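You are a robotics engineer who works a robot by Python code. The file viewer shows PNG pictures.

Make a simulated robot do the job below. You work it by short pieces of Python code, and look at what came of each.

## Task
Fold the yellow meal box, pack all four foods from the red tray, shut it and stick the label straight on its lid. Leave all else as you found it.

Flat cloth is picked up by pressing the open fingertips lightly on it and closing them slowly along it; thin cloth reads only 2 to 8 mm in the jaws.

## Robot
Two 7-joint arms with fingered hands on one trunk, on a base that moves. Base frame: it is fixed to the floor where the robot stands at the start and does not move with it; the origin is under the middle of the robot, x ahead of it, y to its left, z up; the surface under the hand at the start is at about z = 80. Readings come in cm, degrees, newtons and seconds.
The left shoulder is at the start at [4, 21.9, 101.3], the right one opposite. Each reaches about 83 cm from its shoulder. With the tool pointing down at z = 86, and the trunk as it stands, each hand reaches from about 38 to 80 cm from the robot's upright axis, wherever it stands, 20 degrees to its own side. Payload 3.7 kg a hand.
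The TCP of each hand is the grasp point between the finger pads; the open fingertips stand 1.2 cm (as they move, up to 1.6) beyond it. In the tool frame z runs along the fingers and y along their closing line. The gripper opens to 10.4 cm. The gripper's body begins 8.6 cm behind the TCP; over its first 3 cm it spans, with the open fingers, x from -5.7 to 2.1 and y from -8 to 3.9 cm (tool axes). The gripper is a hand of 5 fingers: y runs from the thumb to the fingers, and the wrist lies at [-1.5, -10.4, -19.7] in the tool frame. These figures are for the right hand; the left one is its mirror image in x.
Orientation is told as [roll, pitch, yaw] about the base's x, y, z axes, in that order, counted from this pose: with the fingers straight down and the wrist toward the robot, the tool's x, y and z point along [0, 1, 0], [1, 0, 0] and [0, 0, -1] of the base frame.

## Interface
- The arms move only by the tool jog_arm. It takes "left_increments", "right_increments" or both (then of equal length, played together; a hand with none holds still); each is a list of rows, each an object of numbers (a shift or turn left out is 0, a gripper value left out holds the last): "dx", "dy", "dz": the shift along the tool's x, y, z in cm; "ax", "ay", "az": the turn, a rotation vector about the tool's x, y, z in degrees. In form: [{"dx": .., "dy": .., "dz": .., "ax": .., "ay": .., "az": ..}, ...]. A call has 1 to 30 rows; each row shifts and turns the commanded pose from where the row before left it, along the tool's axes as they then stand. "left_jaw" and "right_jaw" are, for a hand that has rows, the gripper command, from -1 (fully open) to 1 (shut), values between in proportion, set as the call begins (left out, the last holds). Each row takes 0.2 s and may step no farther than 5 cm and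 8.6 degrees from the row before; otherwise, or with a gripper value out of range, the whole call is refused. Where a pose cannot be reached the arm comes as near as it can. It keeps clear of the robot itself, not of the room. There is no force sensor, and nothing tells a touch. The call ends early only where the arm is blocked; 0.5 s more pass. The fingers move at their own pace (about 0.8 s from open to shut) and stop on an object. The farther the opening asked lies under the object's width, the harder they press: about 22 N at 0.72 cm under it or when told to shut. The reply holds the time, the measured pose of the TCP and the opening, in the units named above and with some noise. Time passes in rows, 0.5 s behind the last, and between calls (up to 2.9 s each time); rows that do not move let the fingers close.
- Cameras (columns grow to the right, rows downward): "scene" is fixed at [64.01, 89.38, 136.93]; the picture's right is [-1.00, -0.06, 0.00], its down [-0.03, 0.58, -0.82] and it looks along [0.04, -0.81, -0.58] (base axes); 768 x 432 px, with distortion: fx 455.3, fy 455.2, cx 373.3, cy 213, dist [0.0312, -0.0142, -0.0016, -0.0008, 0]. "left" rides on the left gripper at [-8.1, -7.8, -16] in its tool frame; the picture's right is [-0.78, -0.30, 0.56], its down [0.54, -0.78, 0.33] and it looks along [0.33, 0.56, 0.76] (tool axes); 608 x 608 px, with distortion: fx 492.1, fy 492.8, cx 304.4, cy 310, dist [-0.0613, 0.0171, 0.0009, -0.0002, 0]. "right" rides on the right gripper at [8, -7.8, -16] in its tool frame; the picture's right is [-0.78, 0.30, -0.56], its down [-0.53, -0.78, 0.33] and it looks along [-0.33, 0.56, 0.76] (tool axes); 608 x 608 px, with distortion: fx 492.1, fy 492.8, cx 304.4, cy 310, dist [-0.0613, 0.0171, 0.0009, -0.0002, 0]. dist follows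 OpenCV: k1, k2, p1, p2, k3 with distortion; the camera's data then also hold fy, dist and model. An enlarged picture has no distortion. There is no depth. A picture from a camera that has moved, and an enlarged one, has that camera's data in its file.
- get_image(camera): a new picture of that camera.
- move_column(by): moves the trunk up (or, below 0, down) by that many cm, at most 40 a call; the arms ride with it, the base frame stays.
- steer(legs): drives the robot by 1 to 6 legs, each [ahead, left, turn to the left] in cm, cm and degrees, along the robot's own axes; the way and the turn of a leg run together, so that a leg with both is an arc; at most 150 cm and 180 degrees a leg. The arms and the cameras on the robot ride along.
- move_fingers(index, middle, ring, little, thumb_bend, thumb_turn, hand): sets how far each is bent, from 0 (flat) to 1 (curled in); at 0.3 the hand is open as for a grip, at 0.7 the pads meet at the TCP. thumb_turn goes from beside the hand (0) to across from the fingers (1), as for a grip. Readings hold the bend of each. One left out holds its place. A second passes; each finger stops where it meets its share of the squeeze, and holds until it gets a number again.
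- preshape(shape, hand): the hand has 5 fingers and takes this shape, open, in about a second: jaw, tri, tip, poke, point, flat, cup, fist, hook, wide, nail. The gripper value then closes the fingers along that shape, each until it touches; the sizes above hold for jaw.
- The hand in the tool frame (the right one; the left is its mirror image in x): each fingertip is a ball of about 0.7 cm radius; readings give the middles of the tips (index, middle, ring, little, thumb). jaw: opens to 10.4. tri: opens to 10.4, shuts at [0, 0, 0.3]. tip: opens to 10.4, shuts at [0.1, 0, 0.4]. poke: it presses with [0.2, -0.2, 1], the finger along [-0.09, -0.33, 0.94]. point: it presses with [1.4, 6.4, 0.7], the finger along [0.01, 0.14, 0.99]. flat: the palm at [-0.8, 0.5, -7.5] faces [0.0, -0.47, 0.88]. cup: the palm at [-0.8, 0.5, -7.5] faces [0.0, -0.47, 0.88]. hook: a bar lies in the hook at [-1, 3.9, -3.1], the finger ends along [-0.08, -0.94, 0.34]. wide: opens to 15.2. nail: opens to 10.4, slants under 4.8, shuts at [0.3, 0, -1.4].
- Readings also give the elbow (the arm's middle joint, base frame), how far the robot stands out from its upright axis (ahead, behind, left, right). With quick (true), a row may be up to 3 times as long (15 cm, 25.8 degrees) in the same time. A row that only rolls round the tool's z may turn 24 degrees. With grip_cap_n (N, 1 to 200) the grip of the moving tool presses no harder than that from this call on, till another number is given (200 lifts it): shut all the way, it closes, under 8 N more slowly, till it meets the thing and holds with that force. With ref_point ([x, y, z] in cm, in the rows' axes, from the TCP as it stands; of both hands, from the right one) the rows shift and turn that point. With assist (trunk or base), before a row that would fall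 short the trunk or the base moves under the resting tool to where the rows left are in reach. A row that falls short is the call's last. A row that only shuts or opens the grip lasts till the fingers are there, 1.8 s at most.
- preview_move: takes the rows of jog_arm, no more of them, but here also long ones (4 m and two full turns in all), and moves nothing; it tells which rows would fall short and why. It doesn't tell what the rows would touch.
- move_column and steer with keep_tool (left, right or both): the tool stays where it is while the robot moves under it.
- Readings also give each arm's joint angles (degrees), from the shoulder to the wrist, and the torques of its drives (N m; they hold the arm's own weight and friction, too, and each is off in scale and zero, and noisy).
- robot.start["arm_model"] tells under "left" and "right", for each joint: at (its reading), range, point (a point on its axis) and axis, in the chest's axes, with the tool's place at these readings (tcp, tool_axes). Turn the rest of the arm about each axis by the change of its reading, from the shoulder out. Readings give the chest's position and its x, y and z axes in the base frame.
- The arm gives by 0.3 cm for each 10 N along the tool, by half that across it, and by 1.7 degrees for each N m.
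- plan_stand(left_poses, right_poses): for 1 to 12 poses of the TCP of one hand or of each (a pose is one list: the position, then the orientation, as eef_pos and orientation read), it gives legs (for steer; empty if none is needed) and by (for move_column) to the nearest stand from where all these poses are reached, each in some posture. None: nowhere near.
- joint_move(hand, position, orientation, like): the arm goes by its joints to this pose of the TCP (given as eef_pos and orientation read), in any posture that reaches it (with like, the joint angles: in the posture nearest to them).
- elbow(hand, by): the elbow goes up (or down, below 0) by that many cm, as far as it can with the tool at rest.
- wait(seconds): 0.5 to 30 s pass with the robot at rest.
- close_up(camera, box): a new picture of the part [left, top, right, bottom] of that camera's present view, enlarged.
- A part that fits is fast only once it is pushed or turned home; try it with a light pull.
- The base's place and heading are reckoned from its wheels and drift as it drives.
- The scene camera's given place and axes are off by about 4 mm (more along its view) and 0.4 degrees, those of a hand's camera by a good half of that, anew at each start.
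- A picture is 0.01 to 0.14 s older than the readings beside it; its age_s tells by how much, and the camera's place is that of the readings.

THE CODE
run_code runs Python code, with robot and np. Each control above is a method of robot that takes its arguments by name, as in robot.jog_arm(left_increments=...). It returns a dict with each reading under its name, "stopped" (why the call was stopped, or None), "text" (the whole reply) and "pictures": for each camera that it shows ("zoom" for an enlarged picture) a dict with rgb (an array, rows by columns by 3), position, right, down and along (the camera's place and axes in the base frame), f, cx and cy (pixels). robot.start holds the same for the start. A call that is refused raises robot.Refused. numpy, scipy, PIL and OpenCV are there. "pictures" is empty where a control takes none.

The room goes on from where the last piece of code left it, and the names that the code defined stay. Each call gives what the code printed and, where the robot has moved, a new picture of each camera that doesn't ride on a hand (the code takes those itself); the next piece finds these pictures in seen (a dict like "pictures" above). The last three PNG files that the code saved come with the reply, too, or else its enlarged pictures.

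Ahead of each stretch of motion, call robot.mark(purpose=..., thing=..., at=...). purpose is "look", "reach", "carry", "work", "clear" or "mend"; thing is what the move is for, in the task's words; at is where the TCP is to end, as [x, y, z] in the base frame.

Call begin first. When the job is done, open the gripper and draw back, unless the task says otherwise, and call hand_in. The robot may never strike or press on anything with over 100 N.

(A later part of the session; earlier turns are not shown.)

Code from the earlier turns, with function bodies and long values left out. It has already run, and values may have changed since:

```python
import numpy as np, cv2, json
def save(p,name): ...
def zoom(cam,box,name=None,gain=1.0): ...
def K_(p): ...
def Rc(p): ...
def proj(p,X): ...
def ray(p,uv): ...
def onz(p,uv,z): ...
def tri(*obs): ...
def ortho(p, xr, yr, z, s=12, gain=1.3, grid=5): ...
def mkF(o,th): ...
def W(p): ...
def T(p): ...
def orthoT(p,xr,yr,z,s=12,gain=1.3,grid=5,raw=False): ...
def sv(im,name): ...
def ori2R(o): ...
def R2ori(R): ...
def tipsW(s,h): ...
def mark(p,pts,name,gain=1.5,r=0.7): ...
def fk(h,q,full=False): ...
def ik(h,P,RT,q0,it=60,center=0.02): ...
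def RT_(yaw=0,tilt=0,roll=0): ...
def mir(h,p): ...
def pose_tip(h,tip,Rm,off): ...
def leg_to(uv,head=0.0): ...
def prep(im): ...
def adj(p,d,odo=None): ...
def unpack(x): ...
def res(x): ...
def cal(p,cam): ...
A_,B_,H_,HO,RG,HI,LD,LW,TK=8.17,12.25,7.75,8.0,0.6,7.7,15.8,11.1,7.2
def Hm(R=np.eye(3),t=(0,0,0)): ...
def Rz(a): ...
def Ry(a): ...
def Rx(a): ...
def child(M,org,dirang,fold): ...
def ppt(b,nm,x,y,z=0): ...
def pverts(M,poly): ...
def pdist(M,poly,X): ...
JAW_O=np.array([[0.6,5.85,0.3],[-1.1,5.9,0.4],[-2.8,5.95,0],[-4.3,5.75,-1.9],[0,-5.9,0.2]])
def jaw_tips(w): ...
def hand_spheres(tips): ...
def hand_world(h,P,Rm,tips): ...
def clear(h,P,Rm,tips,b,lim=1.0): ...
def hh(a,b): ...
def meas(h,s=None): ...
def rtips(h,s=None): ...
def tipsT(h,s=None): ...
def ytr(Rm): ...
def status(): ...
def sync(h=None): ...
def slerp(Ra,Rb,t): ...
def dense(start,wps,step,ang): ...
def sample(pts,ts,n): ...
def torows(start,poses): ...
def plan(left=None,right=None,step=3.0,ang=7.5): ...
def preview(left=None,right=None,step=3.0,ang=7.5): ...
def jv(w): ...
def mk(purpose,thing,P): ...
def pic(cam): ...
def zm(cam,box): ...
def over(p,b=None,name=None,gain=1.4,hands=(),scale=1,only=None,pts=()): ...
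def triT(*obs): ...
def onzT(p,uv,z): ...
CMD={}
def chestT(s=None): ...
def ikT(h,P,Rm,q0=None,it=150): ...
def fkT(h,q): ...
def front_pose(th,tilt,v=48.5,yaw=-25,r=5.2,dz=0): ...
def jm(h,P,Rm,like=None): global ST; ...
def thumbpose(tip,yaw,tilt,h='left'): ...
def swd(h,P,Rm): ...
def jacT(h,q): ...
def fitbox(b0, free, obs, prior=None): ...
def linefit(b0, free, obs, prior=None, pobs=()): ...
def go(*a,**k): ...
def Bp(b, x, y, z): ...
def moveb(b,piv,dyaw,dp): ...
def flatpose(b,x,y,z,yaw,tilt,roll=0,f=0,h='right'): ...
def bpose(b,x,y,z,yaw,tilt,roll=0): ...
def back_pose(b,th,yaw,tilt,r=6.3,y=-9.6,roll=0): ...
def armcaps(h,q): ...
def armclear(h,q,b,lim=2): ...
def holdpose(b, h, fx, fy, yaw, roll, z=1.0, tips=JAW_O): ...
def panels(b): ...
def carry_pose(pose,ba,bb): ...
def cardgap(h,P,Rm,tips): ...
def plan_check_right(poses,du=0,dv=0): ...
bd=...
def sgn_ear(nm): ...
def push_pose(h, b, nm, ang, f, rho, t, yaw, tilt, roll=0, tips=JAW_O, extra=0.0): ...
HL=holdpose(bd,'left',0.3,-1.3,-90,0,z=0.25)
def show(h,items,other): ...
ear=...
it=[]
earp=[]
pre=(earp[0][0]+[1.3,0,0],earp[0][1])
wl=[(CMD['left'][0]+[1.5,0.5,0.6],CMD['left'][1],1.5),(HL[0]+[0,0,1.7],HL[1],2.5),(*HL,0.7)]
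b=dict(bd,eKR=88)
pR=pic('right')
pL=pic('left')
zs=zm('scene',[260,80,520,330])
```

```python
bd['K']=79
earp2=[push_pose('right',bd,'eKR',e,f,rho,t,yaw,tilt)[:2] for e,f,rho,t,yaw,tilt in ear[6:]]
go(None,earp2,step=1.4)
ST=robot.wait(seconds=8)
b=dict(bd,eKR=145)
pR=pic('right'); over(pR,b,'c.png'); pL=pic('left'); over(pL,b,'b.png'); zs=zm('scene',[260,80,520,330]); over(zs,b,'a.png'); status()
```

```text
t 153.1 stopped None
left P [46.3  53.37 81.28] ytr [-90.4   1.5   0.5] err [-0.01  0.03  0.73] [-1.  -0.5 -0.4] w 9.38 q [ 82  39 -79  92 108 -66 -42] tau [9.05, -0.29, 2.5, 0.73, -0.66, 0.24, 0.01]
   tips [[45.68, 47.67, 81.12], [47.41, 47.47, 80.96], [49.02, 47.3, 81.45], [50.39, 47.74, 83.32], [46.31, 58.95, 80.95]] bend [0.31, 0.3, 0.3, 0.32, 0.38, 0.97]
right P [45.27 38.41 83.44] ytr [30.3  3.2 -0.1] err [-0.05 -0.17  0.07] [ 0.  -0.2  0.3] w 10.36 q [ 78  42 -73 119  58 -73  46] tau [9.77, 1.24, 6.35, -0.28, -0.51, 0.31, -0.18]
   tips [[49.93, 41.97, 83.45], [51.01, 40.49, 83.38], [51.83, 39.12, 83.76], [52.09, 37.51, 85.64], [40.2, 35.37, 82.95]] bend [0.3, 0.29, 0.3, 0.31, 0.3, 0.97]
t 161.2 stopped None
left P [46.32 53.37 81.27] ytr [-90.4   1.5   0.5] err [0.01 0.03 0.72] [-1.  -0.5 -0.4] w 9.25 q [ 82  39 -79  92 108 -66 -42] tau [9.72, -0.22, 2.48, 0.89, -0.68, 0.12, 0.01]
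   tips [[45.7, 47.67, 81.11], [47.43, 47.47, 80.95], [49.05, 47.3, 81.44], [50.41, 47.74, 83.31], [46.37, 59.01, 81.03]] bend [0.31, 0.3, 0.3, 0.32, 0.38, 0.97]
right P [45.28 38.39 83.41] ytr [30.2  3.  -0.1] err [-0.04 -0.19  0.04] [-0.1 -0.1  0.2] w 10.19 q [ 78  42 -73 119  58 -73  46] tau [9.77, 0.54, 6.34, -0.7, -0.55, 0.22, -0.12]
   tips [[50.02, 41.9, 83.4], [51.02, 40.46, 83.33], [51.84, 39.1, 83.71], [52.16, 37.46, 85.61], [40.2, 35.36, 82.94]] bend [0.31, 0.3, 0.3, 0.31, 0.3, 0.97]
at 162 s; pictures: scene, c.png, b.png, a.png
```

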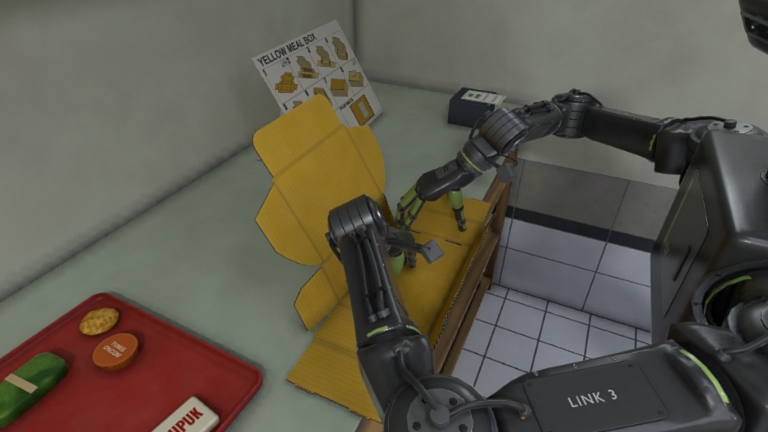

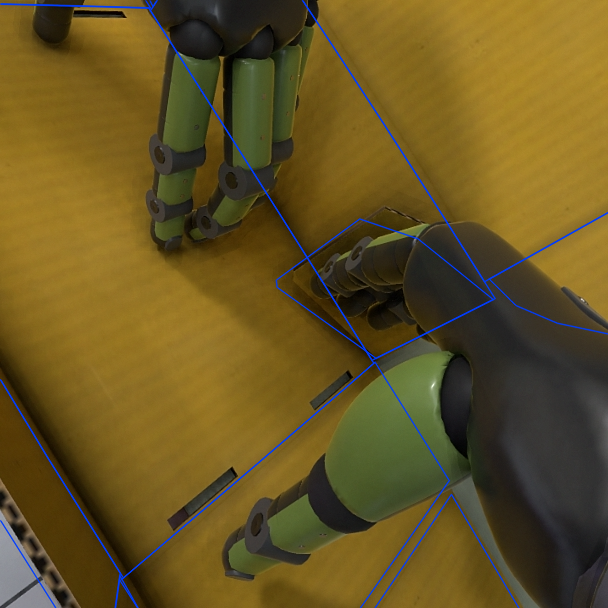

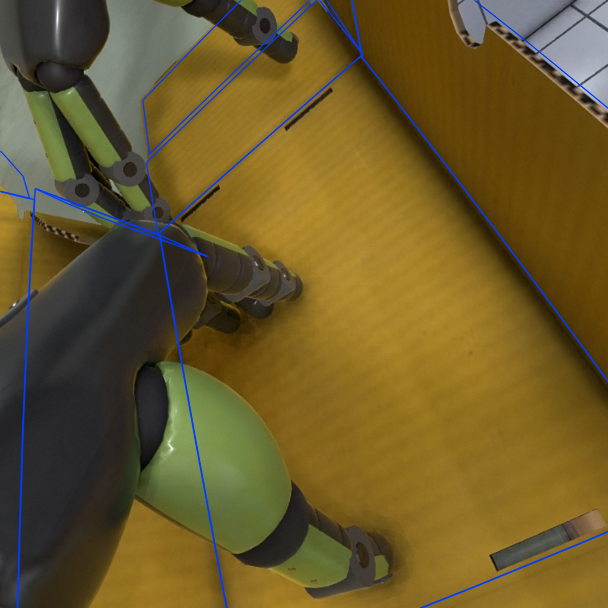

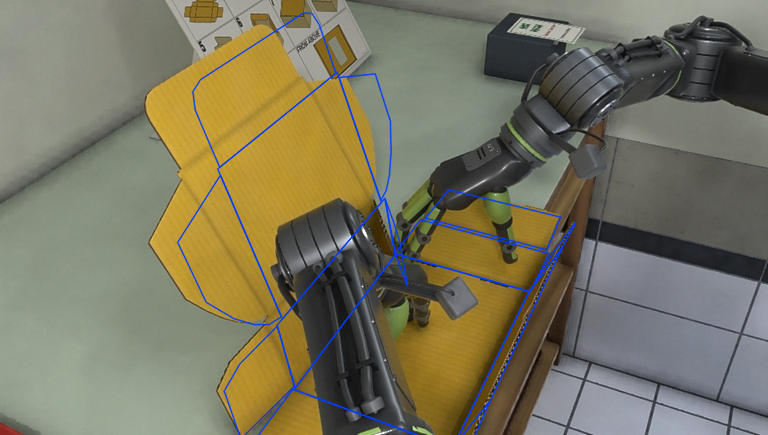

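```python
bd['K']=74
rel=[push_pose('right',bd,'eKR',e,0,6.4,t,yaw,tilt)[:2] for e,t,yaw,tilt in [(120,1.9,45,3),(95,1.6,55,3),(62,1.8,62,4)]]
rel.append(bpose(bd,-2.5,-24.5,7.5,55,6))
print([clear('right',P,Rm,JAW_O,dict(bd,eKR=75),0.6) for P,Rm in plan(None,rel,step=1.8)['right']])
mk('clear','yellow meal box',rel[-1][0])
go(None,rel,step=1.8)
b=dict(bd,eKR=78)
pR=pic('right'); over(pR,b,'c.png'); pL=pic('left'); over(pL,b,'b.png'); zs=zm('scene',[260,80,520,330]); over(zs,b,'a.png')
```

```text
[{'eKR': ('little_m', 0.0)}, {'eKR': ('little_tip', -0.7)}, {'eKR': ('ring_p', -0.7)}, {'eKR': ('middle_p', -0.3)}, {'eKR': ('index_m', -0.5)}, {'eKR': ('index_tip', 0.1)}, {}, {}, {}, {}, {}]
t 165.1 stopped None
left P [46.31 53.3  81.28] ytr [-90.3   1.5   0.6] err [ 0.   -0.04  0.73] [-1.  -0.6 -0.3] w 9.24 q [ 82  39 -79  92 108 -65 -42] tau [9.5, -0.16, 2.25, 0.64, -0.68, -0.02, 0.0]
   tips [[45.7, 47.6, 81.12], [47.43, 47.4, 80.97], [49.04, 47.23, 81.46], [50.41, 47.67, 83.33], [46.32, 58.87, 81.03]] bend [0.31, 0.3, 0.3, 0.32, 0.38, 0.97]
right P [42.77 24.1  87.63] ytr [55.3  6.  -0.3] err [-0.15 -0.2   0.08] [-0.2 -0.2  0.2] w 10.4 q [ 75  70 -63 115  99 -62 -13] tau [7.62, 2.03, 6.53, -0.99, 0.01, 0.41, -0.11]
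   tips [[45.62, 29.32, 88.07], [47.03, 28.37, 87.85], [48.39, 27.5, 88.25], [49.32, 26.08, 90.13], [39.47, 19.23, 86.85]] bend [0.3, 0.3, 0.3, 0.31, 0.3, 0.97]
at 166 s; pictures: scene, c.png, b.png, a.png
```

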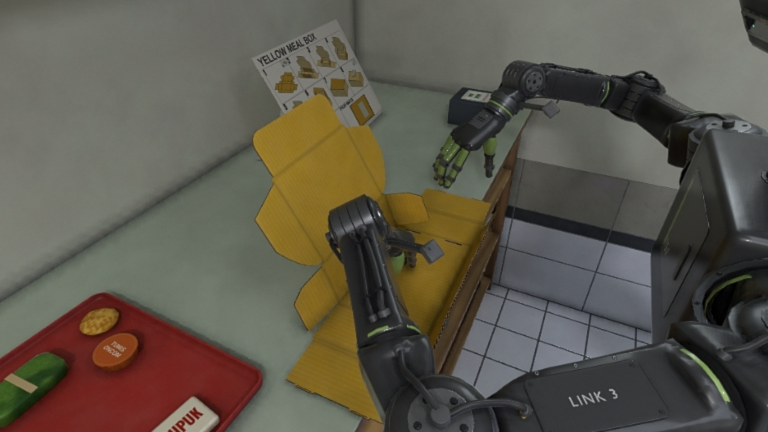

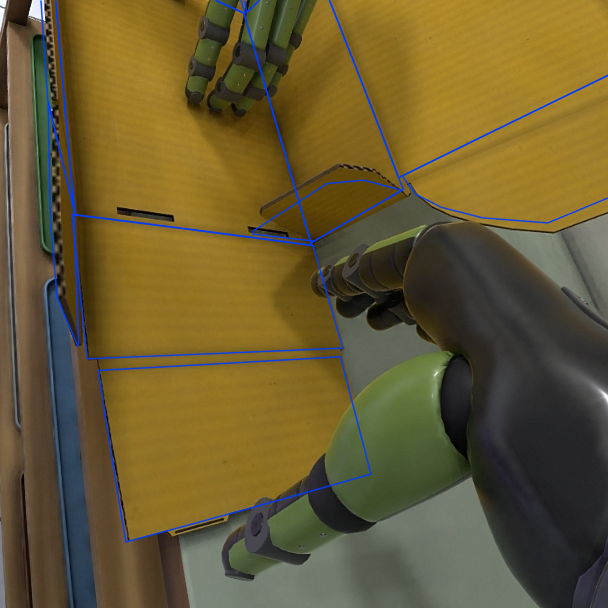

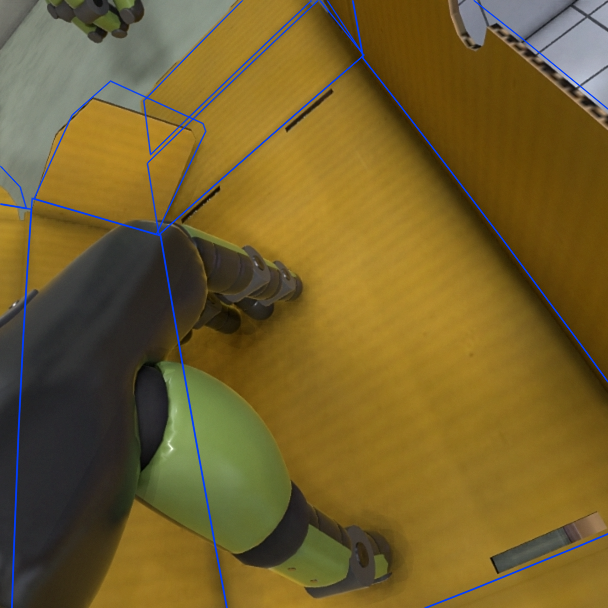

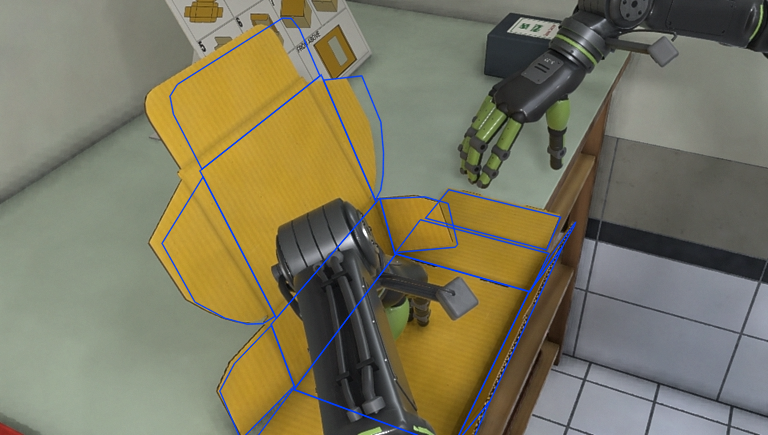

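```python
status()
pS=pic('scene');pR=pic('right');pL=pic('left')
bd['K']=70;bd['eKR']=86
over(pS,None,'s.png',scale=2);over(pR,bd,'r.png',scale=1.5);over(pL,bd,'l.png',scale=1.5)
```

```text
t 165.1 stopped None
left P [46.31 53.3  81.28] ytr [-90.3   1.5   0.6] err [ 0.   -0.04  0.73] [-1.  -0.6 -0.3] w 9.24 q [ 82  39 -79  92 108 -65 -42] tau [9.5, -0.16, 2.25, 0.64, -0.68, -0.02, 0.0]
   tips [[45.7, 47.6, 81.12], [47.43, 47.4, 80.97], [49.04, 47.23, 81.46], [50.41, 47.67, 83.33], [46.32, 58.87, 81.03]] bend [0.31, 0.3, 0.3, 0.32, 0.38, 0.97]
right P [42.77 24.1  87.63] ytr [55.3  6.  -0.3] err [-0.15 -0.2   0.08] [-0.2 -0.2  0.2] w 10.4 q [ 75  70 -63 115  99 -62 -13] tau [7.62, 2.03, 6.53, -0.99, 0.01, 0.41, -0.11]
   tips [[45.62, 29.32, 88.07], [47.03, 28.37, 87.85], [48.39, 27.5, 88.25], [49.32, 26.08, 90.13], [39.47, 19.23, 86.85]] bend [0.3, 0.3, 0.3, 0.31, 0.3, 0.97]
at 168 s; pictures: s.png, r.png, l.png
```

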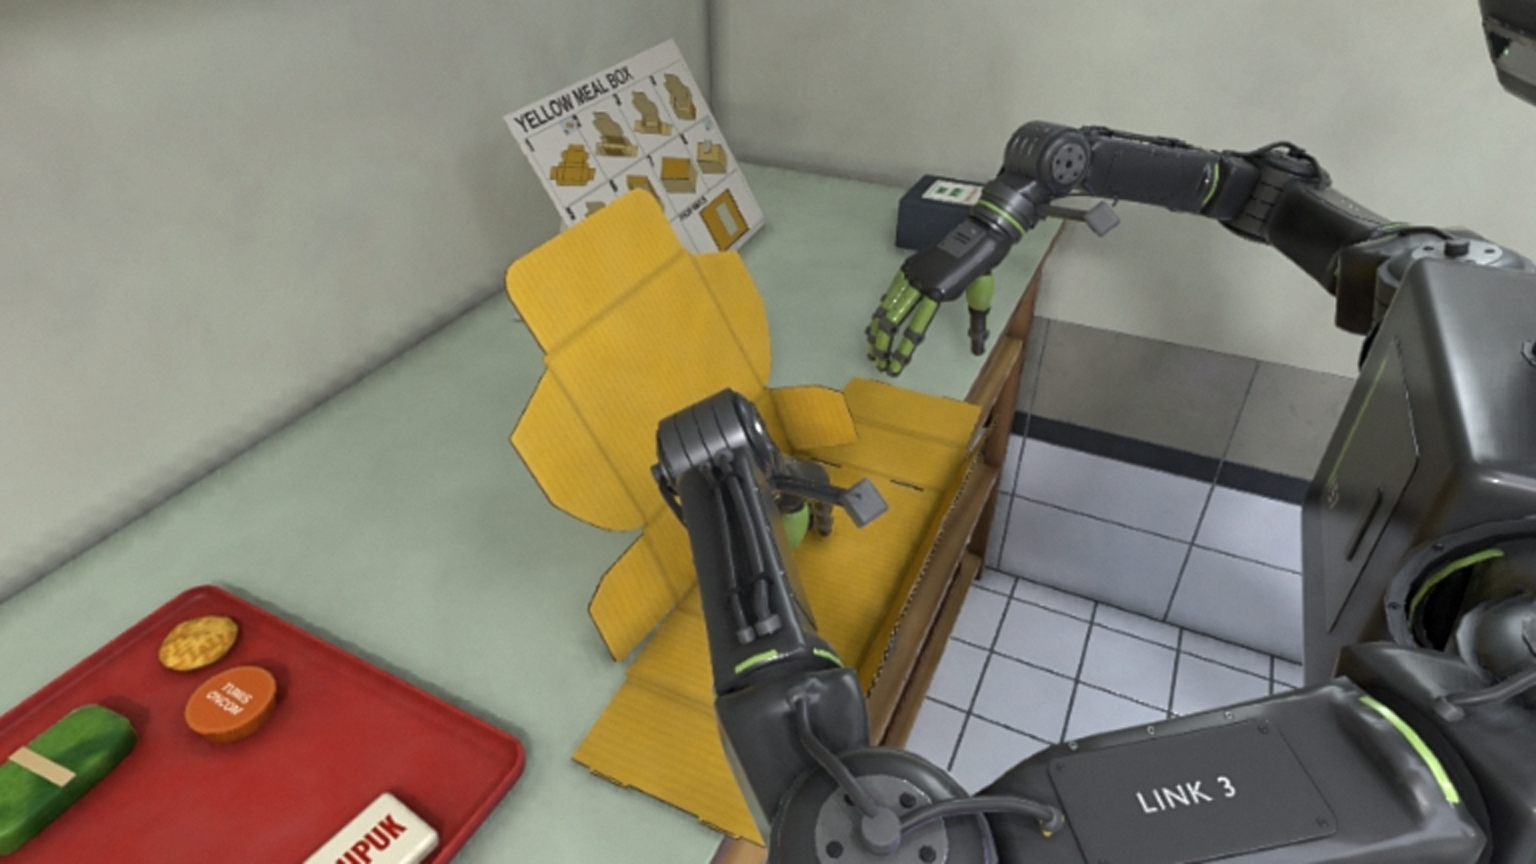

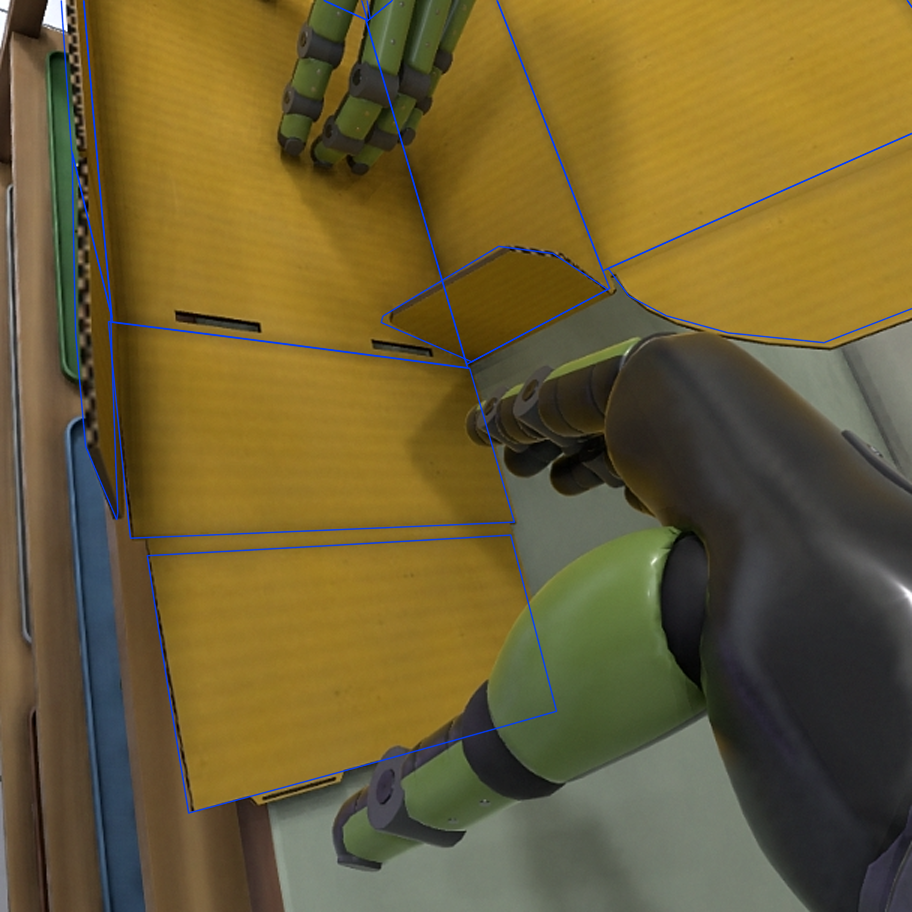

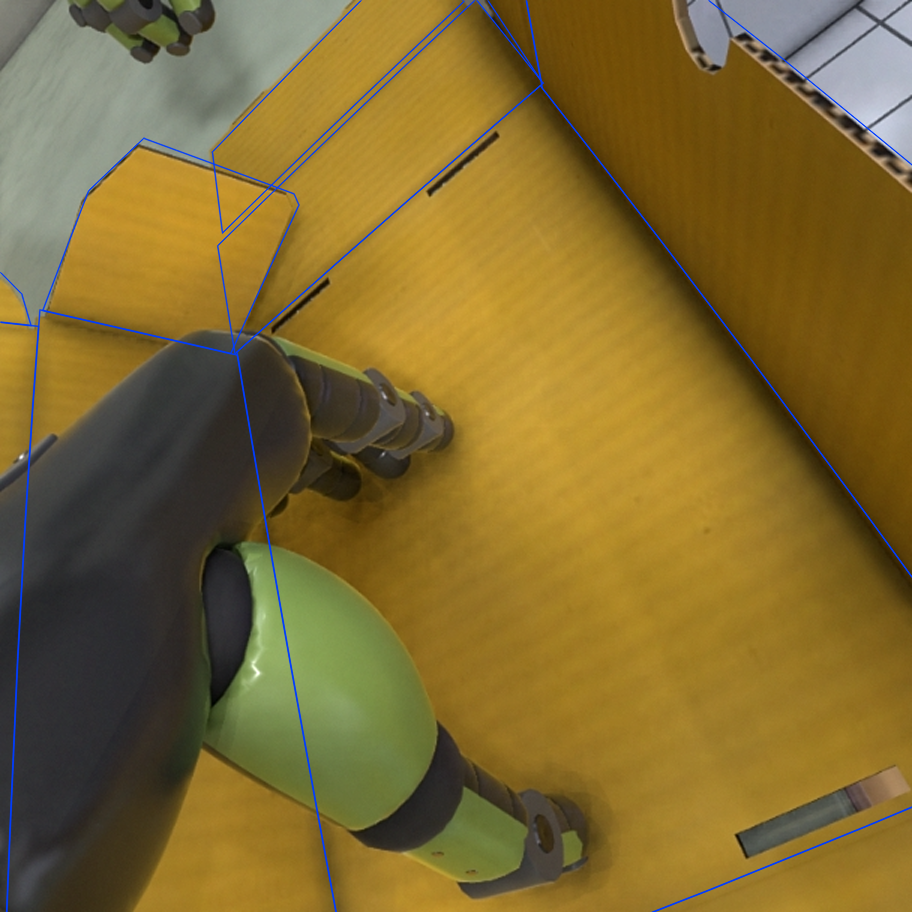

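```python
LH=('left',*meas('left'),rtips('left'))
# fit current ear/wall from the two hand pictures (pixel coords /1.5)
def px(x,y,s=1.5): return ((x+.5)/s-.5,(y+.5)/s-.5)
b1=fitbox(bd,['K','eKR'],[(pR,'eKR',5.3,7.25,px(560,255)),(pR,'eKR',7.75,6.1,px(506,249)),(pR,'eKR',7.75,.65,px(388,316)),(pL,'eKR',7.75,6.1,px(138,146)),(pL,'eKR',5.3,7.25,px(88,194)),(pL,'eKR',7.75,.65,px(289,194))])
bd.update(K=b1['K'],eKR=b1['eKR'])
items=[]
def earpin(K,e,yaw,roll=0):
    bb=dict(bd,K=K,eKR=e); return ppt(bb,'eKR',5.9,4.6),RT_(bd['yaw']+yaw,0,roll),bb
for K,e in [(bd['K'],bd['eKR']),(80,88),(92,90)]:
    P,Rm,bb=earpin(K,e,85)
    items.append((f'K{K:.0f}',P,Rm,bb,jaw_tips(4.5)))
show('right',items,LH)
print(clear('left',*meas('left'),rtips('left'),dict(bd,K=92),3))
# front ear
items=[]
for e,F,rho,t,yaw,tilt in [(-3,69,6.0,4.0,50,0),(30,74,6.0,4.0,45,0),(60,76,6.0,4.0,35,0),(90,76,5.8,3.8,20,0),(115,74,5.5,3.8,5,0),(140,70,5.0,3.8,-8,0)]:
    bb=dict(bd,F=F,K=77)
    for f in [0,2]:
        P,Rm,info=push_pose('right',bb,'eFR',e,f,rho,-t,yaw,tilt)
        print(e,f,info,np.round(P-Bp(bd,0,0,0),1))
        if f==0: items.append((f'e{e}',P,Rm,dict(bb,eFR=e),JAW_O))
items.append(('pinch',*bpose(bd,-7.5,-8.0,4.6,-7,0),dict(bd,F=90,eFR=165,K=77),jaw_tips(1.5)))
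show('right',items,LH)
```

```text
{'K': 68.63, 'eKR': 85.34} res cm [0.1  0.08 0.05 0.25 0.18 0.12]
K69 [49.78 36.26 86.58] 48.2 [ 81  35 -67  83 103 -78 -39] 0.0 {} {} (5.9, 'little_p', 'middle_p')
K80 [48.58 36.54 85.7 ] 47.0 [ 80  36 -67  87 103 -76 -37] 0.0 {'K': ('little_tip', 0.9), 'L': ('little_d', 0.9)} {} (5.4, 'little_p', 'middle_p')
K92 [47.53 36.74 84.54] 45.8 [ 78  38 -68  90 102 -75 -35] 0.0 {'K': ('little_m', 0.2), 'L': ('palm', 0.0), 'dR': ('palm', 0.1)} {} (5.1, 'little_p', 'ring_p')
{'floor': ('middle_tip', 0.0), 'K': ('palm', 1.5), 'L': ('palm', 1.1), 'T': ('wrist', 3.0), 'dL': ('wrist', 1.1), 'oL': ('thumb_tip', 1.5), 'table': ('middle_tip', 0.2)}
-3 0 ('ring_m', np.float64(8.2), np.float64(-6.3)) [-17.2 -22.7   2.5]
-3 2 ('little_m', np.float64(6.9), np.float64(-7.1)) [-19.  -20.6   2.5]
30 0 ('middle_m', np.float64(7.7), np.float64(-5.3)) [-11.5 -22.7   4.7]
30 2 ('little_d', np.float64(7.9), np.float64(-6.5)) [-14.  -20.3   4.4]
60 0 ('index_tip', np.float64(6.0), np.float64(-4.0)) [ -8.9 -19.6   5.4]
60 2 ('index_tip', np.float64(2.9), np.float64(-4.2)) [-11.6 -18.    5. ]
90 0 ('index_m', np.float64(5.5), np.float64(-6.9)) [ -8.7 -15.7   5.5]
90 2 ('index_m', np.float64(4.2), np.float64(-6.9)) [-10.  -15.7   5.2]
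115 0 ('index_m', np.float64(5.6), np.float64(-6.9)) [ -9.7 -12.    5.6]
115 2 ('index_m', np.float64(6.6), np.float64(-6.7)) [ -8.7 -11.6   5.7]
140 0 ('index_m', np.float64(5.6), np.float64(-6.8)) [-11.5  -8.7   5.4]
140 2 ('index_m', np.float64(8.1), np.float64(-5.1)) [-9.9 -6.5  5.5]
e-3 [28.17 26.1  82.52] 21.2 [ 64  85 -61 142  83 -57  14] 3.9 {'eFR': ('ring_m', 0.0)} {} (20.5, 'index_m', 'middle_m')
e30 [33.9  26.13 84.71] 26.0 [ 68  75 -59 137  83 -65  17] 0.0 {'eFR': ('middle_m', 0.0)} {} (17.5, 'index_m', 'index_tip')
e60 [36.48 29.2  85.49] 26.7 [ 72  64 -61 136  73 -74  36] 0.0 {'eFR': ('index_tip', 0.0)} {} (14.3, 'index_m', 'index_tip')
e90 [36.66 33.14 85.54] 25.6 [ 77  51 -67 138  61 -88  62] 0.0 {'eFR': ('index_m', 0.0)} {} (11.5, 'index_m', 'index_tip')
e115 [35.74 36.78 85.63] 25.7 [  85   38  -76  138   58 -101   88] 0.0 {'eFR': ('index_m', -0.0)} {} (9.6, 'index_m', 'index_tip')
e140 [33.9  40.06 85.42] 26.8 [  95   25  -86  136   64 -108  113] 0.0 {'eFR': ('index_m', 0.0)} {} (8.6, 'index_m', 'index_tip')
pinch [37.91 40.79 84.65] 30.2 [ 98  26 -92 128  62 -98 107] 0.0 {'F': ('thumb_tip', 0.0), 'eFR': ('index_tip', 0.1)} {} (6.8, 'index_p', 'index_p')
at 168 s; pictures: none, as the robot has not moved
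```

```python
print([ (j['range']) for j in robot.start['arm_model']['right']['joints']] if 'joints' in robot.start['arm_model']['right'] else robot.start['arm_model']['right'])
items=[]
for K,e,roll in [(bd['K'],bd['eKR'],0),(80,88,-9),(92,90,-18)]:
    P,Rm,bb=earpin(K,e,88,roll)
    items.append((f'K{K:.0f}',P,Rm,bb,jaw_tips(4.5)))
show('right',items,LH)
for e,F in [(-3,69),(30,74),(60,76)]:
  for yaw,tilt,roll in [(60,-10,0),(70,-5,0),(50,-15,0),(60,-10,-12),(75,0,-15),(40,-20,0)]:
    for rho,t in [(4,3.0),(5,3.0)]:
        bb=dict(bd,F=F,K=77)
        P,Rm,info=push_pose('right',bb,'eFR',e,0,rho,-t,yaw,tilt,roll)
        q,er=ikT('right',P,Rm,[68,75,-59,137,83,-65,17])
        print(e,(yaw,tilt,roll),rho,(info[0],float(info[1]),float(info[2])),np.round(P-Bp(bd,0,0,0),1),swd('right',P,Rm),np.round(q).astype(int),round(er,1),clear('right',P,Rm,JAW_O,dict(bb,eFR=e),1.0))
```

```text
{'at': [94.02, 25.06, -66.94, 93.03, -119.45, 98.16, -120.27], 'range': [[-66.0, 170.0], [-23.0, 147.0], [-147.0, 147.0], [2.0, 144.0], [-164.0, 164.0], [-115.0, 115.0], [-172.0, 172.0]], 'point': [[3.83, -15.19, 0.05], [3.83, -22.05, 0.04], [12.43, -26.08, 0.65], [33.21, -33.82, 2.92], [37.98, -26.57, 6.99], [44.2, -9.56, 15.27], [47.52, -9.56, 10.89]], 'axis': [[0.0, -1.0, -0.0013], [0.0718, 0.0013, -0.9974], [0.9036, -0.4236, 0.0645], [-0.2315, -0.3561, 0.9053], [0.3123, 0.8541, 0.4158], [-0.6885, 0.5051, -0.5204], [0.6036, 0.0013, -0.7973]], 'slides': [False, False, False, False, False, False, False], 'tcp': [54.69, -8.03, -4.43], 'tool_axes': [[0.0001, 1.0, 0.0017], [1.0, -0.0001, 0.0023], [0.0023, 0.0017, -1.0]]}
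K69 [49.78 36.26 86.58] 48.8 [ 81  34 -67  82 105 -79 -42] 0.0 {} {} (5.8, 'little_p', 'middle_p')
K80 [48.58 36.54 85.7 ] 44.4 [ 79  39 -68  94  98 -71 -39] 0.0 {} {} (5.5, 'little_p', 'middle_p')
K92 [47.53 36.74 84.54] 40.2 [ 77  44 -69 105  89 -64 -36] 0.0 {} {} (5.3, 'little_p', 'ring_p')
-3 (60, -10, 0) 4 ('little_m', 5.4, -5.0) [-17.4 -21.    2. ] 23.7 [ 74  71 -68 142  87 -72  11] 0.0 {'eFR': ('little_m', -0.9)}
-3 (60, -10, 0) 5 ('little_m', 6.4, -5.0) [-17.4 -22.    2. ] 23.8 [ 68  72 -62 142  88 -73   8] 0.0 {'eFR': ('little_m', -0.9)}
-3 (70, -5, 0) 4 ('little_m', 4.9, -5.1) [-16.4 -21.4   1.5] 25.5 [ 65  74 -62 138  93 -66  -8] 0.0 {'eFR': ('little_m', -0.8)}
-3 (70, -5, 0) 5 ('little_m', 5.9, -5.1) [-16.5 -22.4   1.5] 25.7 [ 65  76 -62 138  94 -66 -10] 0.0 {'eFR': ('little_m', -0.8)}
-3 (50, -15, 0) 4 ('little_m', 6.0, -5.0) [-18.1 -20.4   2.5] 22.9 [ 85  66 -77 142  85 -77  28] 1.1 {'eFR': ('little_m', -0.7)}
-3 (50, -15, 0) 5 ('little_m', 7.0, -5.0) [-18.2 -21.4   2.5] 22.9 [ 83  68 -75 142  86 -77  26] 1.1 {'eFR': ('little_m', -0.7)}
-3 (60, -10, -12) 4 ('little_m', 4.9, -7.4) [-17.6 -20.8   2.1] 19.5 [ 79  69 -73 142  74 -75  20] 5.9 {'eFR': ('little_m', -0.7)}
-3 (60, -10, -12) 5 ('little_m', 5.9, -7.4) [-17.7 -21.8   2.1] 19.5 [ 76  72 -70 142  75 -75  17] 5.9 {'eFR': ('little_m', -0.5)}
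-3 (75, 0, -15) 4 ('little_m', 4.7, -7.8) [-16.1 -21.5   1.1] 21.5 [ 57  81 -59 142  81 -54 -14] 3.6 {'eFR': ('little_m', -0.3)}
-3 (75, 0, -15) 5 ('little_m', 5.5, -6.6) [-16.1 -22.5   1.1] 21.7 [ 56  84 -58 142  83 -53 -18] 3.2 {'eFR': ('little_m', -0.3)}
-3 (40, -20, 0) 4 ('little_m', 6.5, -6.0) [-18.8 -19.7   3. ] 23.2 [ 94  60 -85 142  86 -81  44] 0.7 {'eFR': ('little_m', -0.7)}
-3 (40, -20, 0) 5 ('little_m', 7.5, -6.0) [-18.8 -20.7   2.9] 23.1 [ 93  63 -84 142  87 -81  41] 0.9 {'eFR': ('little_m', -0.7)}
30 (60, -10, 0) 4 ('little_m', 8.4, -5.5) [-13.3 -23.1   3.7] 28.1 [ 71  69 -61 133  92 -76   2] 0.0 {'eFR': ('little_m', 0.0)}
30 (60, -10, 0) 5 ('ring_m', 8.1, -5.4) [-11.8 -23.4   4.2] 29.7 [ 72  68 -61 129  93 -77   0] 0.0 {'eFR': ('ring_m', 0.0)}
30 (70, -5, 0) 4 ('little_m', 8.0, -5.6) [-12.9 -23.8   3.1] 29.6 [ 68  73 -60 130  99 -70 -16] 0.0 {'eFR': ('little_m', 0.0)}
30 (70, -5, 0) 5 ('ring_m', 8.0, -5.4) [-11.1 -23.9   3.6] 31.3 [ 69  71 -60 126  99 -71 -17] 0.0 {'eFR': ('ring_m', 0.0)}
30 (50, -15, 0) 4 ('ring_p', 7.5, -6.6) [-13.2 -22.    4.5] 28.2 [ 76  63 -63 133  88 -84  19] 0.0 {'eFR': ('ring_p', 0.0)}
30 (50, -15, 0) 5 ('ring_p', 8.5, -6.6) [-12.3 -22.6   4.7] 29.1 [ 76  63 -63 131  89 -84  16] 0.0 {'eFR': ('ring_p', 0.0)}
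30 (60, -10, -12) 4 ('little_m', 7.7, -6.7) [-13.5 -22.9   3.8] 23.9 [ 72  69 -62 142  79 -78   9] 0.0 {'eFR': ('little_m', 0.0)}
30 (60, -10, -12) 5 ('ring_m', 7.6, -6.2) [-12.  -23.2   4.3] 25.5 [ 73  68 -62 138  80 -78   7] 0.0 {'eFR': ('ring_m', -0.0)}
30 (75, 0, -15) 4 ('little_m', 7.2, -7.0) [-11.9 -23.6   2.9] 26.0 [ 64  80 -60 137  90 -57 -23] 0.0 {'eFR': ('little_m', 0.0)}
30 (75, 0, -15) 5 ('little_d', 8.3, -6.1) [-11.2 -24.3   3.1] 26.9 [ 64  80 -60 135  91 -57 -26] 0.0 {'eFR': ('little_d', 0.0)}
30 (40, -20, 0) 4 ('ring_p', 7.6, -6.6) [-13.7 -21.2   5. ] 28.4 [ 79  58 -65 132  87 -91  33] 0.0 {'eFR': ('ring_p', 0.0)}
30 (40, -20, 0) 5 ('middle_p', 6.7, -6.5) [-13.  -21.9   5.2] 29.2 [ 79  58 -65 131  88 -91  31] 0.0 {'eFR': ('middle_p', 0.0)}
60 (60, -10, 0) 4 ('middle_p', 6.2, -6.8) [ -8.7 -20.9   4.9] 32.5 [ 75  59 -62 123  90 -80   2] 0.0 {'eFR': ('middle_p', 0.0)}
60 (60, -10, 0) 5 ('middle_p', 7.2, -6.8) [ -7.9 -21.3   5.2] 33.5 [ 75  59 -62 121  91 -80   0] 0.0 {'eFR': ('middle_p', 0.0)}
60 (70, -5, 0) 4 ('ring_m', 7.6, -4.3) [ -7.9 -21.3   4.4] 34.1 [ 72  62 -61 120  97 -74 -14] 0.0 {'eFR': ('ring_m', -0.0)}
60 (70, -5, 0) 5 ('middle_m', 7.0, -5.6) [ -6.9 -21.6   4.7] 35.1 [ 72  61 -61 117  97 -75 -16] 0.0 {'eFR': ('middle_m', -0.0)}
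60 (50, -15, 0) 4 ('middle_p', 6.3, -6.7) [ -9.6 -20.4   5.4] 31.8 [ 78  56 -64 125  87 -86  17] 0.0 {'eFR': ('middle_p', 0.0)}
60 (50, -15, 0) 5 ('middle_p', 7.3, -6.7) [ -8.7 -20.8   5.6] 32.7 [ 78  56 -64 123  87 -86  15] 0.0 {'eFR': ('middle_p', 0.0)}
60 (60, -10, -12) 4 ('middle_p', 5.4, -7.2) [ -9.  -20.8   5. ] 28.4 [ 75  59 -63 132  78 -81   8] 0.0 {'eFR': ('middle_p', 0.0)}
60 (60, -10, -12) 5 ('middle_p', 6.4, -7.2) [ -8.1 -21.2   5.3] 29.3 [ 76  59 -63 130  79 -81   6] 0.0 {'eFR': ('middle_p', 0.0)}
60 (75, 0, -15) 4 ('ring_m', 7.1, -5.2) [ -7.5 -21.5   4.1] 29.9 [ 68  69 -60 129  88 -62 -22] 0.0 {'eFR': ('ring_m', 0.0)}
60 (75, 0, -15) 5 ('ring_m', 8.1, -5.2) [ -6.6 -21.9   4.3] 30.8 [ 68  68 -60 127  89 -63 -23] 0.0 {'eFR': ('ring_m', 0.0)}
60 (40, -20, 0) 4 ('middle_p', 6.5, -6.6) [-10.2 -19.7   5.9] 32.1 [ 82  52 -66 124  86 -92  31] 0.0 {'eFR': ('middle_p', -0.0)}
60 (40, -20, 0) 5 ('middle_p', 7.5, -6.6) [ -9.4 -20.2   6.1] 32.9 [ 82  52 -66 122  87 -92  29] 0.0 {'eFR': ('middle_p', 0.0)}
at 168 s; pictures: none, as the robot has not moved
```

```python
def ikseq(h,seq,shift,q0=None):
    q=q0;out=[]
    for lab,P,Rm in seq:
        q,e=ikT(h,P-np.array(shift),Rm,q)
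        out.append(f"{lab}: swd {swd(h,P-np.array(shift),Rm)} q {np.round(q).astype(int).tolist()} e {e:.1f}")
    print('\n'.join(out))
seq=[]
for K,e,roll in [(bd['K'],bd['eKR'],0),(92,90,-18)]:
    P,Rm,bb=earpin(K,e,88,roll);seq.append((f'K{K:.0f}',P,Rm))
for e,F,rho,t,yaw,tilt in [(-3,69,4.0,3.5,25,0),(30,74,4.5,3.5,25,0),(60,76,5.0,3.5,25,0),(90,76,5.3,3.3,15,0),(115,74,5.3,3.3,5,0),(140,70,5.0,3.3,-8,0)]:
    bb=dict(bd,F=F,K=77)
    P,Rm,info=push_pose('right',bb,'eFR',e,0,rho,-t,yaw,tilt);print(e,info,np.round(P-Bp(bd,0,0,0),1))
    seq.append((f'e{e}',P,Rm))
seq.append(('pinch',*bpose(bd,-7.5,-8.0,4.6,-7,0)))
Rm=RT_(35,50);seq.append(('under',*pose_tip('right',Bp(bd,-7.5,-24,-1.5),Rm,JAW_O[1])))
Rm=RT_(90,20);seq.append(('up',*pose_tip('right',Bp(bd,0,-13,13),Rm,JAW_O[1])))
seq.append(('spinch',*bpose(bd,-0.5,-12,3.5,90,0)))
for sh in [(0,0,0),(0,0,14),(-8,0,0),(-5,0,10)]:
    print('shift',sh);ikseq('right',seq,sh);ikseq('left',[('hold',*meas('left'))],sh)
```

```text
-3 ('little_m', np.float64(8.3), np.float64(-6.5)) [-18.8 -18.8   2. ]
30 ('middle_m', np.float64(6.3), np.float64(-6.2)) [-13.1 -19.6   4.1]
60 ('index_m', np.float64(4.9), np.float64(-5.3)) [-10.3 -18.3   4.7]
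90 ('index_p', np.float64(4.9), np.float64(-7.7)) [ -9.3 -15.3   4.9]
115 ('index_p', np.float64(5.3), np.float64(-7.7)) [ -9.7 -12.2   5.1]
140 ('index_p', np.float64(5.8), np.float64(-7.6)) [-11.3  -8.7   4.9]
shift (0, 0, 0)
K69: swd 48.8 q [81, 34, -67, 82, 105, -79, -42] e 0.0
K92: swd 40.2 q [77, 44, -69, 105, 89, -64, -36] e 0.0
e-3: swd 15.4 q [72, 74, -71, 142, 58, -77, 63] e 13.1
e30: swd 21.2 q [82, 68, -74, 142, 65, -75, 56] e 3.7
e60: swd 24.1 q [83, 62, -75, 141, 65, -76, 56] e 0.0
e90: swd 24.8 q [86, 51, -78, 140, 60, -87, 73] e 0.0
e115: swd 25.5 q [91, 40, -83, 138, 59, -96, 91] e 0.0
e140: swd 26.8 q [98, 26, -90, 136, 64, -104, 114] e 0.0
pinch: swd 30.2 q [101, 26, -95, 128, 63, -96, 108] e 0.0
under: swd 30.4 q [66, 87, -125, 128, -99, -44, 153] e 0.0
up: swd 44.8 q [95, 57, -88, 93, -38, 64, 117] e 0.0
spinch: swd 44.1 q [99, 41, -100, 95, -58, 57, 135] e 0.0
hold: swd 45.4 q [80, 39, -78, 92, 107, -66, -43] e 0.0
shift (0, 0, 14)
K69: swd 49.4 q [68, 34, -72, 80, 99, -67, -51] e 0.0
K92: swd 41.9 q [62, 43, -75, 101, 79, -50, -42] e 0.0
e-3: swd 20.7 q [25, 65, -65, 142, 17, -70, 57] e 5.3
e30: swd 24.1 q [34, 63, -60, 141, 31, -69, 50] e 0.0
e60: swd 26.4 q [39, 58, -60, 137, 35, -71, 48] e 0.0
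e90: swd 27.0 q [41, 47, -63, 135, 27, -85, 59] e 0.0
e115: swd 27.5 q [43, 37, -67, 134, 20, -98, 70] e 0.0
e140: swd 28.8 q [49, 26, -77, 131, 18, -113, 90] e 0.0
pinch: swd 32.1 q [53, 26, -78, 124, 21, -106, 88] e 0.0
under: swd 41.9 q [25, 68, -95, 101, -110, -54, 159] e 0.0
up: swd 45.5 q [143, 39, -145, 119, -135, -45, 170] e 39.5
spinch: swd 45.8 q [129, 9, -145, 111, -110, -30, 170] e 31.2
hold: swd 47.8 q [66, 36, -82, 85, 101, -55, -53] e 0.0
shift (-8, 0, 0)
K69: swd 56.7 q [85, 21, -67, 51, 105, -84, -58] e 0.0
K92: swd 48.2 q [79, 34, -68, 83, 93, -66, -49] e 0.0
e-3: swd 23.4 q [77, 64, -75, 142, 59, -74, 56] e 0.5
e30: swd 29.1 q [80, 61, -74, 131, 65, -72, 46] e 0.0
e60: swd 32.0 q [82, 56, -75, 124, 66, -73, 45] e 0.0
e90: swd 32.6 q [84, 47, -77, 123, 59, -81, 61] e 0.0
e115: swd 32.9 q [88, 39, -81, 122, 56, -90, 77] e 0.0
e140: swd 33.5 q [92, 28, -86, 121, 58, -99, 97] e 0.0
pinch: swd 37.1 q [94, 26, -90, 113, 58, -93, 92] e 0.0
under: swd 34.9 q [51, 79, -97, 118, -96, -34, 159] e 0.0
up: swd 52.6 q [156, 32, -145, 107, -133, -61, 170] e 45.9
spinch: swd 52.1 q [149, 5, -145, 109, -117, -49, 170] e 42.9
hold: swd 53.4 q [82, 27, -76, 66, 110, -73, -56] e 0.0
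shift (-5, 0, 10)
K69: swd 53.8 q [74, 27, -70, 64, 102, -74, -57] e 0.0
K92: swd 45.9 q [68, 38, -72, 90, 86, -55, -49] e 0.0
e-3: swd 22.6 q [45, 64, -69, 142, 33, -71, 55] e 1.8
e30: swd 27.2 q [52, 61, -66, 135, 44, -69, 48] e 0.0
e60: swd 29.8 q [55, 56, -66, 129, 46, -70, 46] e 0.0
e90: swd 30.3 q [57, 47, -68, 128, 39, -82, 59] e 0.0
e115: swd 30.7 q [60, 38, -72, 127, 34, -94, 73] e 0.0
e140: swd 31.6 q [63, 27, -78, 126, 31, -108, 91] e 0.0
pinch: swd 35.1 q [67, 26, -80, 118, 34, -100, 89] e 0.0
under: swd 40.6 q [31, 70, -90, 104, -107, -45, 162] e 0.0
up: swd 49.7 q [144, 34, -145, 110, -133, -52, 170] e 41.3
spinch: swd 49.8 q [135, 6, -145, 107, -113, -38, 170] e 36.7
hold: swd 51.5 q [71, 30, -79, 73, 106, -63, -58] e 0.0
at 168 s; pictures: none, as the robot has not moved
```

```python
def chk(h,wps,b,tips,other,step=3.0,ang=7.5,lim=1.0,start=None,q=None,every=1):
    st=start or CMD[h]; pts,ts=dense(st,wps,step,ang); n=int(np.ceil(ts[-1])); out=[]
    for i,(P,Rm) in enumerate(sample(pts,ts,n)):
        q,e=ikT(h,P,Rm,q)
        if i%every==0 or i==n-1: print(i,np.round(P-Bp(b,0,0,0),1),np.round(ytr(Rm)).astype(int),swd(h,P,Rm),np.round(q).astype(int),round(e,1),clear(h,P,Rm,tips,b,lim),armclear(h,q,b,1),hh(other,(h,P,Rm,tips))[0] if other else '')
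    return q
Pg,Rg,_=earpin(bd['K'],87,88,0)
appr=[bpose(bd,1.5,-19.0,11.3,72,3),(Pg+[-0.3,-0.6,4.6],Rg),(Pg,Rg,1.8)]
q=chk('right',appr,bd,jaw_tips(5),LH)
arc=[(*earpin(K,e,88,r)[:2],0.8) for K,e,r in [(76,88,-6),(84,89,-12),(92.5,90,-18)]]
ear=[]
for e,F,rho,t,yaw,tilt in [(-3,69,4.3,3.8,76,-3),(30,74,3.8,3.6,64,-4),(60,76,4.8,3.5,46,-3),(90,76,5.3,3.3,26,0),(115,74,5.3,3.3,9,0),(140,70,5.0,3.3,-5,0)]:
    bb=dict(bd,F=F,K=77)
    P,Rm,info=push_pose('right',bb,'eFR',e,0,rho,-t,yaw,tilt)
    if e<0:
        while clear('right',P,Rm,JAW_O,dict(bb,eFR=e),0.0).get('eFR') or clear('right',P+[0.3,0,0],Rm,JAW_O,dict(bb,eFR=e),0.0).get('eFR'): P=P-[0.2,0,0]
    print(e,info,np.round(P-Bp(bd,0,0,0),1),swd('right',P,Rm));ear.append((P,Rm))
Pe,Re=arc[-1][:2]
trans=[(Pe+[-1.5,-0.3,5.0],Re),bpose(bd,-8,-20,11,82,-2,-6),(ear[0][0]+[-0.2,-0.6,6.5],ear[0][1]),(ear[0][0]+[-0.5,0,0.6],ear[0][1])]
q=chk('right',trans,dict(bd,K=80,eKR=86),JAW_O,LH,start=(Pe,Re),q=q)
q=chk('right',ear[1:]+[bpose(bd,-7.2,-8.0,4.6,-6,0)],dict(bd,K=77,F=75,eFR=175),JAW_O,LH,start=trans[-1],q=q,every=2)
preview(right=appr+arc+trans+ear[1:]+[bpose(bd,-7.2,-8.0,4.6,-6,0)])
```

```text
0 [ -1.1 -22.6   8.8] [61  5  0] 38.8 [ 77  62 -63 109 101 -67 -17] 0.0 {} {} 17.3
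1 [  0.3 -20.6  10.2] [67  4  0] 41.4 [ 80  55 -62 102 103 -72 -22] 0.0 {} {} 15.4
2 [  1.7 -18.5  11.3] [73  3  0] 44.0 [ 83  49 -63  95 105 -76 -27] 0.0 {} {} 13.4
3 [  2.8 -16.   11.2] [80  2  0] 46.2 [ 84  42 -64  89 106 -80 -33] 0.0 {} {} 10.7
4 [  3.9 -13.5  11.1] [87  0  0] 48.6 [ 86  35 -65  82 107 -83 -39] 0.0 {} {} 8.2
5 [  4.2 -12.8   9.8] [88  0  0] 49.0 [ 85  34 -66  81 107 -82 -41] 0.0 {} {} 6.9
6 [  4.3 -12.6   8.2] [88  0  0] 48.8 [ 83  34 -67  82 106 -80 -41] 0.0 {} {} 6.2
7 [  4.4 -12.4   6.5] [88  0  0] 48.8 [ 81  34 -67  82 105 -79 -42] 0.0 {} {} 5.6
-3 ('little_m', np.float64(4.8), np.float64(-5.8)) [-18.2 -21.8   2. ] 24.8
30 ('little_m', np.float64(8.2), np.float64(-6.2)) [-13.3 -23.2   3.7] 28.1
60 ('middle_m', np.float64(6.8), np.float64(-6.1)) [ -9.  -19.9   5. ] 28.9
90 ('index_m', np.float64(5.0), np.float64(-6.4)) [ -8.8 -16.1   4.9] 25.8
115 ('index_p', np.float64(5.3), np.float64(-7.7)) [ -9.6 -12.5   5.1] 25.3
140 ('index_p', np.float64(5.7), np.float64(-7.7)) [-11.3  -9.1   4.9] 26.3
0 [  1.3 -12.2   7.1] [ 88   0 -18] 39.6 [ 80  44 -68 107  91 -66 -34] 0.0 {} {} 4.0
1 [  0.3 -12.6   9.5] [ 88   0 -18] 39.1 [ 82  45 -66 108  93 -69 -32] 0.0 {} {} 5.3
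2 [ -1.8 -14.5   9.9] [ 86   0 -15] 37.8 [ 83  49 -65 111  96 -71 -30] 0.0 {} {} 7.7
3 [ -3.9 -16.3  10.2] [ 85  -1 -12] 36.7 [ 83  53 -65 114 100 -73 -28] 0.0 {} {} 10.0
4 [ -5.9 -18.2  10.6] [83 -1 -9] 35.6 [ 83  57 -64 116 103 -74 -26] 0.0 {} {} 12.2
5 [ -8. -20.  11.] [82 -2 -6] 34.7 [ 84  61 -63 119 107 -76 -25] 0.0 {} {} 14.5
6 [-10.7 -20.6  10.4] [80 -2 -4] 32.3 [ 83  65 -63 124 108 -75 -22] 0.0 {} {} 15.7
7 [-13.3 -21.3   9.7] [79 -2 -3] 30.0 [ 82  69 -62 129 109 -74 -19] 0.0 {} {} 17.3
8 [-16.  -21.9   9.1] [77 -3 -1] 27.8 [ 81  74 -62 134 110 -73 -17] 0.0 {} {} 19.0
9 [-18.4 -22.4   8.2] [76 -3  0] 25.7 [ 80  78 -62 138 111 -71 -15] 0.0 {} {} 20.6
10 [-18.5 -22.1   5.4] [76 -3  0] 24.9 [ 76  79 -64 140 106 -67 -16] 0.0 {} {} 19.8
11 [-18.7 -21.8   2.6] [76 -3  0] 24.4 [ 72  79 -67 141 101 -63 -17] 0.0 {'eFR': ('little_m', 1.0)} {} 19.3
0 [-15.9 -22.6   3.2] [70 -4  0] 26.3 [ 72  77 -66 137  99 -65 -12] 0.0 {} {} 18.7
2 [-11.5 -21.8   4.2] [56 -4  0] 28.3 [ 75  71 -66 133  90 -67   5] 0.0 {} {} 16.6
4 [ -9.  -19.1   5. ] [42 -2  0] 28.1 [ 78  63 -68 133  78 -71  28] 0.0 {} {} 13.4
6 [ -8.8 -16.4   4.9] [28  0  0] 26.0 [ 80  57 -72 137  65 -78  53] 0.0 {} {} 11.6
8 [ -9.4 -13.4   5. ] [13  0  0] 25.2 [ 86  46 -78 139  59 -91  77] 0.0 {} {} 10.0
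10 [-10.9 -10.    4.9] [-1  0  0] 25.9 [  96   32  -88  138   62 -100  104] 0.0 {} {} 8.7
12 [-7.2 -8.   4.6] [-6  0  0] 30.4 [102  26 -96 128  63 -94 108] 0.0 {'F': ('thumb_m', 0.7)} {} 6.0
rows 36 every row is in reach
right fingertips at the last pose, as now bent (base frame): [[56.5, 20.0, 84.4], [55.6, 18.5, 84.3], [55.0, 17.0, 84.7], [53.8, 15.8, 86.6], [45.8, 25.2, 84.5]]
at 170 s; pictures: scene
```

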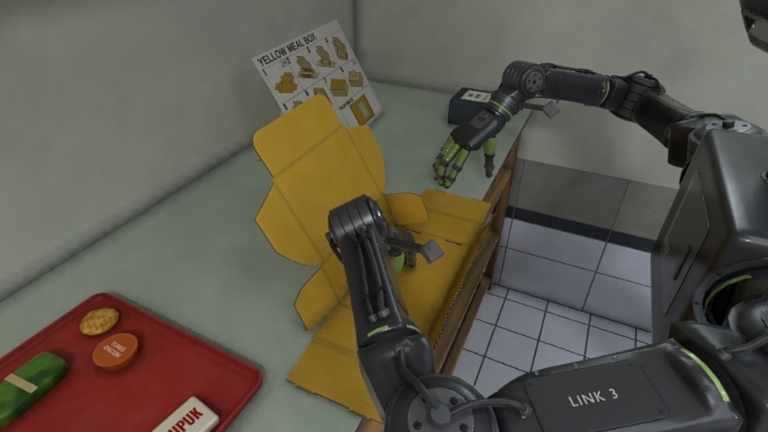

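```python
mk('reach','yellow meal box: right back ear',Pg)
go(right=appr,rj=jv(5),quiet=True)
go(right=[(Pg,Rg)],rj=1,grip_cap_n=10,quiet=True)
print(ST['right_gripper_width'])
mk('work','yellow meal box: back wall',arc[-1][0])
go(right=arc)
pR=pic('right');pL=pic('left')
over(pR,dict(bd,K=92,eKR=90),'r.png',scale=1.5);over(pL,dict(bd,K=92,eKR=90),'l.png',scale=1.5)
```

```text
0.24
t 176.8 stopped None
left P [46.33 53.33 81.29] ytr [-90.2   1.4   0.5] err [ 0.02 -0.01  0.74] [-0.9 -0.5 -0.2] w 9.16 q [ 82  39 -79  92 108 -66 -42] tau [9.62, -0.42, 2.26, 0.8, -0.84, -0.22, 0.01]
   tips [[45.73, 47.63, 81.12], [47.46, 47.43, 80.96], [49.08, 47.27, 81.45], [50.44, 47.71, 83.32], [46.27, 58.94, 81.03]] bend [0.31, 0.3, 0.3, 0.32, 0.38, 0.97]
right P [47.36 36.64 84.63] ytr [ 88.1   0.1 -18.1] err [-0.13 -0.1   0.14] [ 0.1 -0.1  0.1] w 0.21 q [ 78  45 -69 106  90 -64 -36] tau [9.88, 1.7, 5.77, -0.48, 0.06, -0.22, 0.11]
   tips [[46.98, 36.83, 84.24], [48.57, 37.02, 84.77], [50.02, 37.13, 85.49], [51.11, 37.22, 87.11], [47.36, 35.51, 84.47]] bend [0.71, 0.71, 0.7, 0.7, 0.67, 1.0]
at 177 s; pictures: scene, r.png, l.png
```

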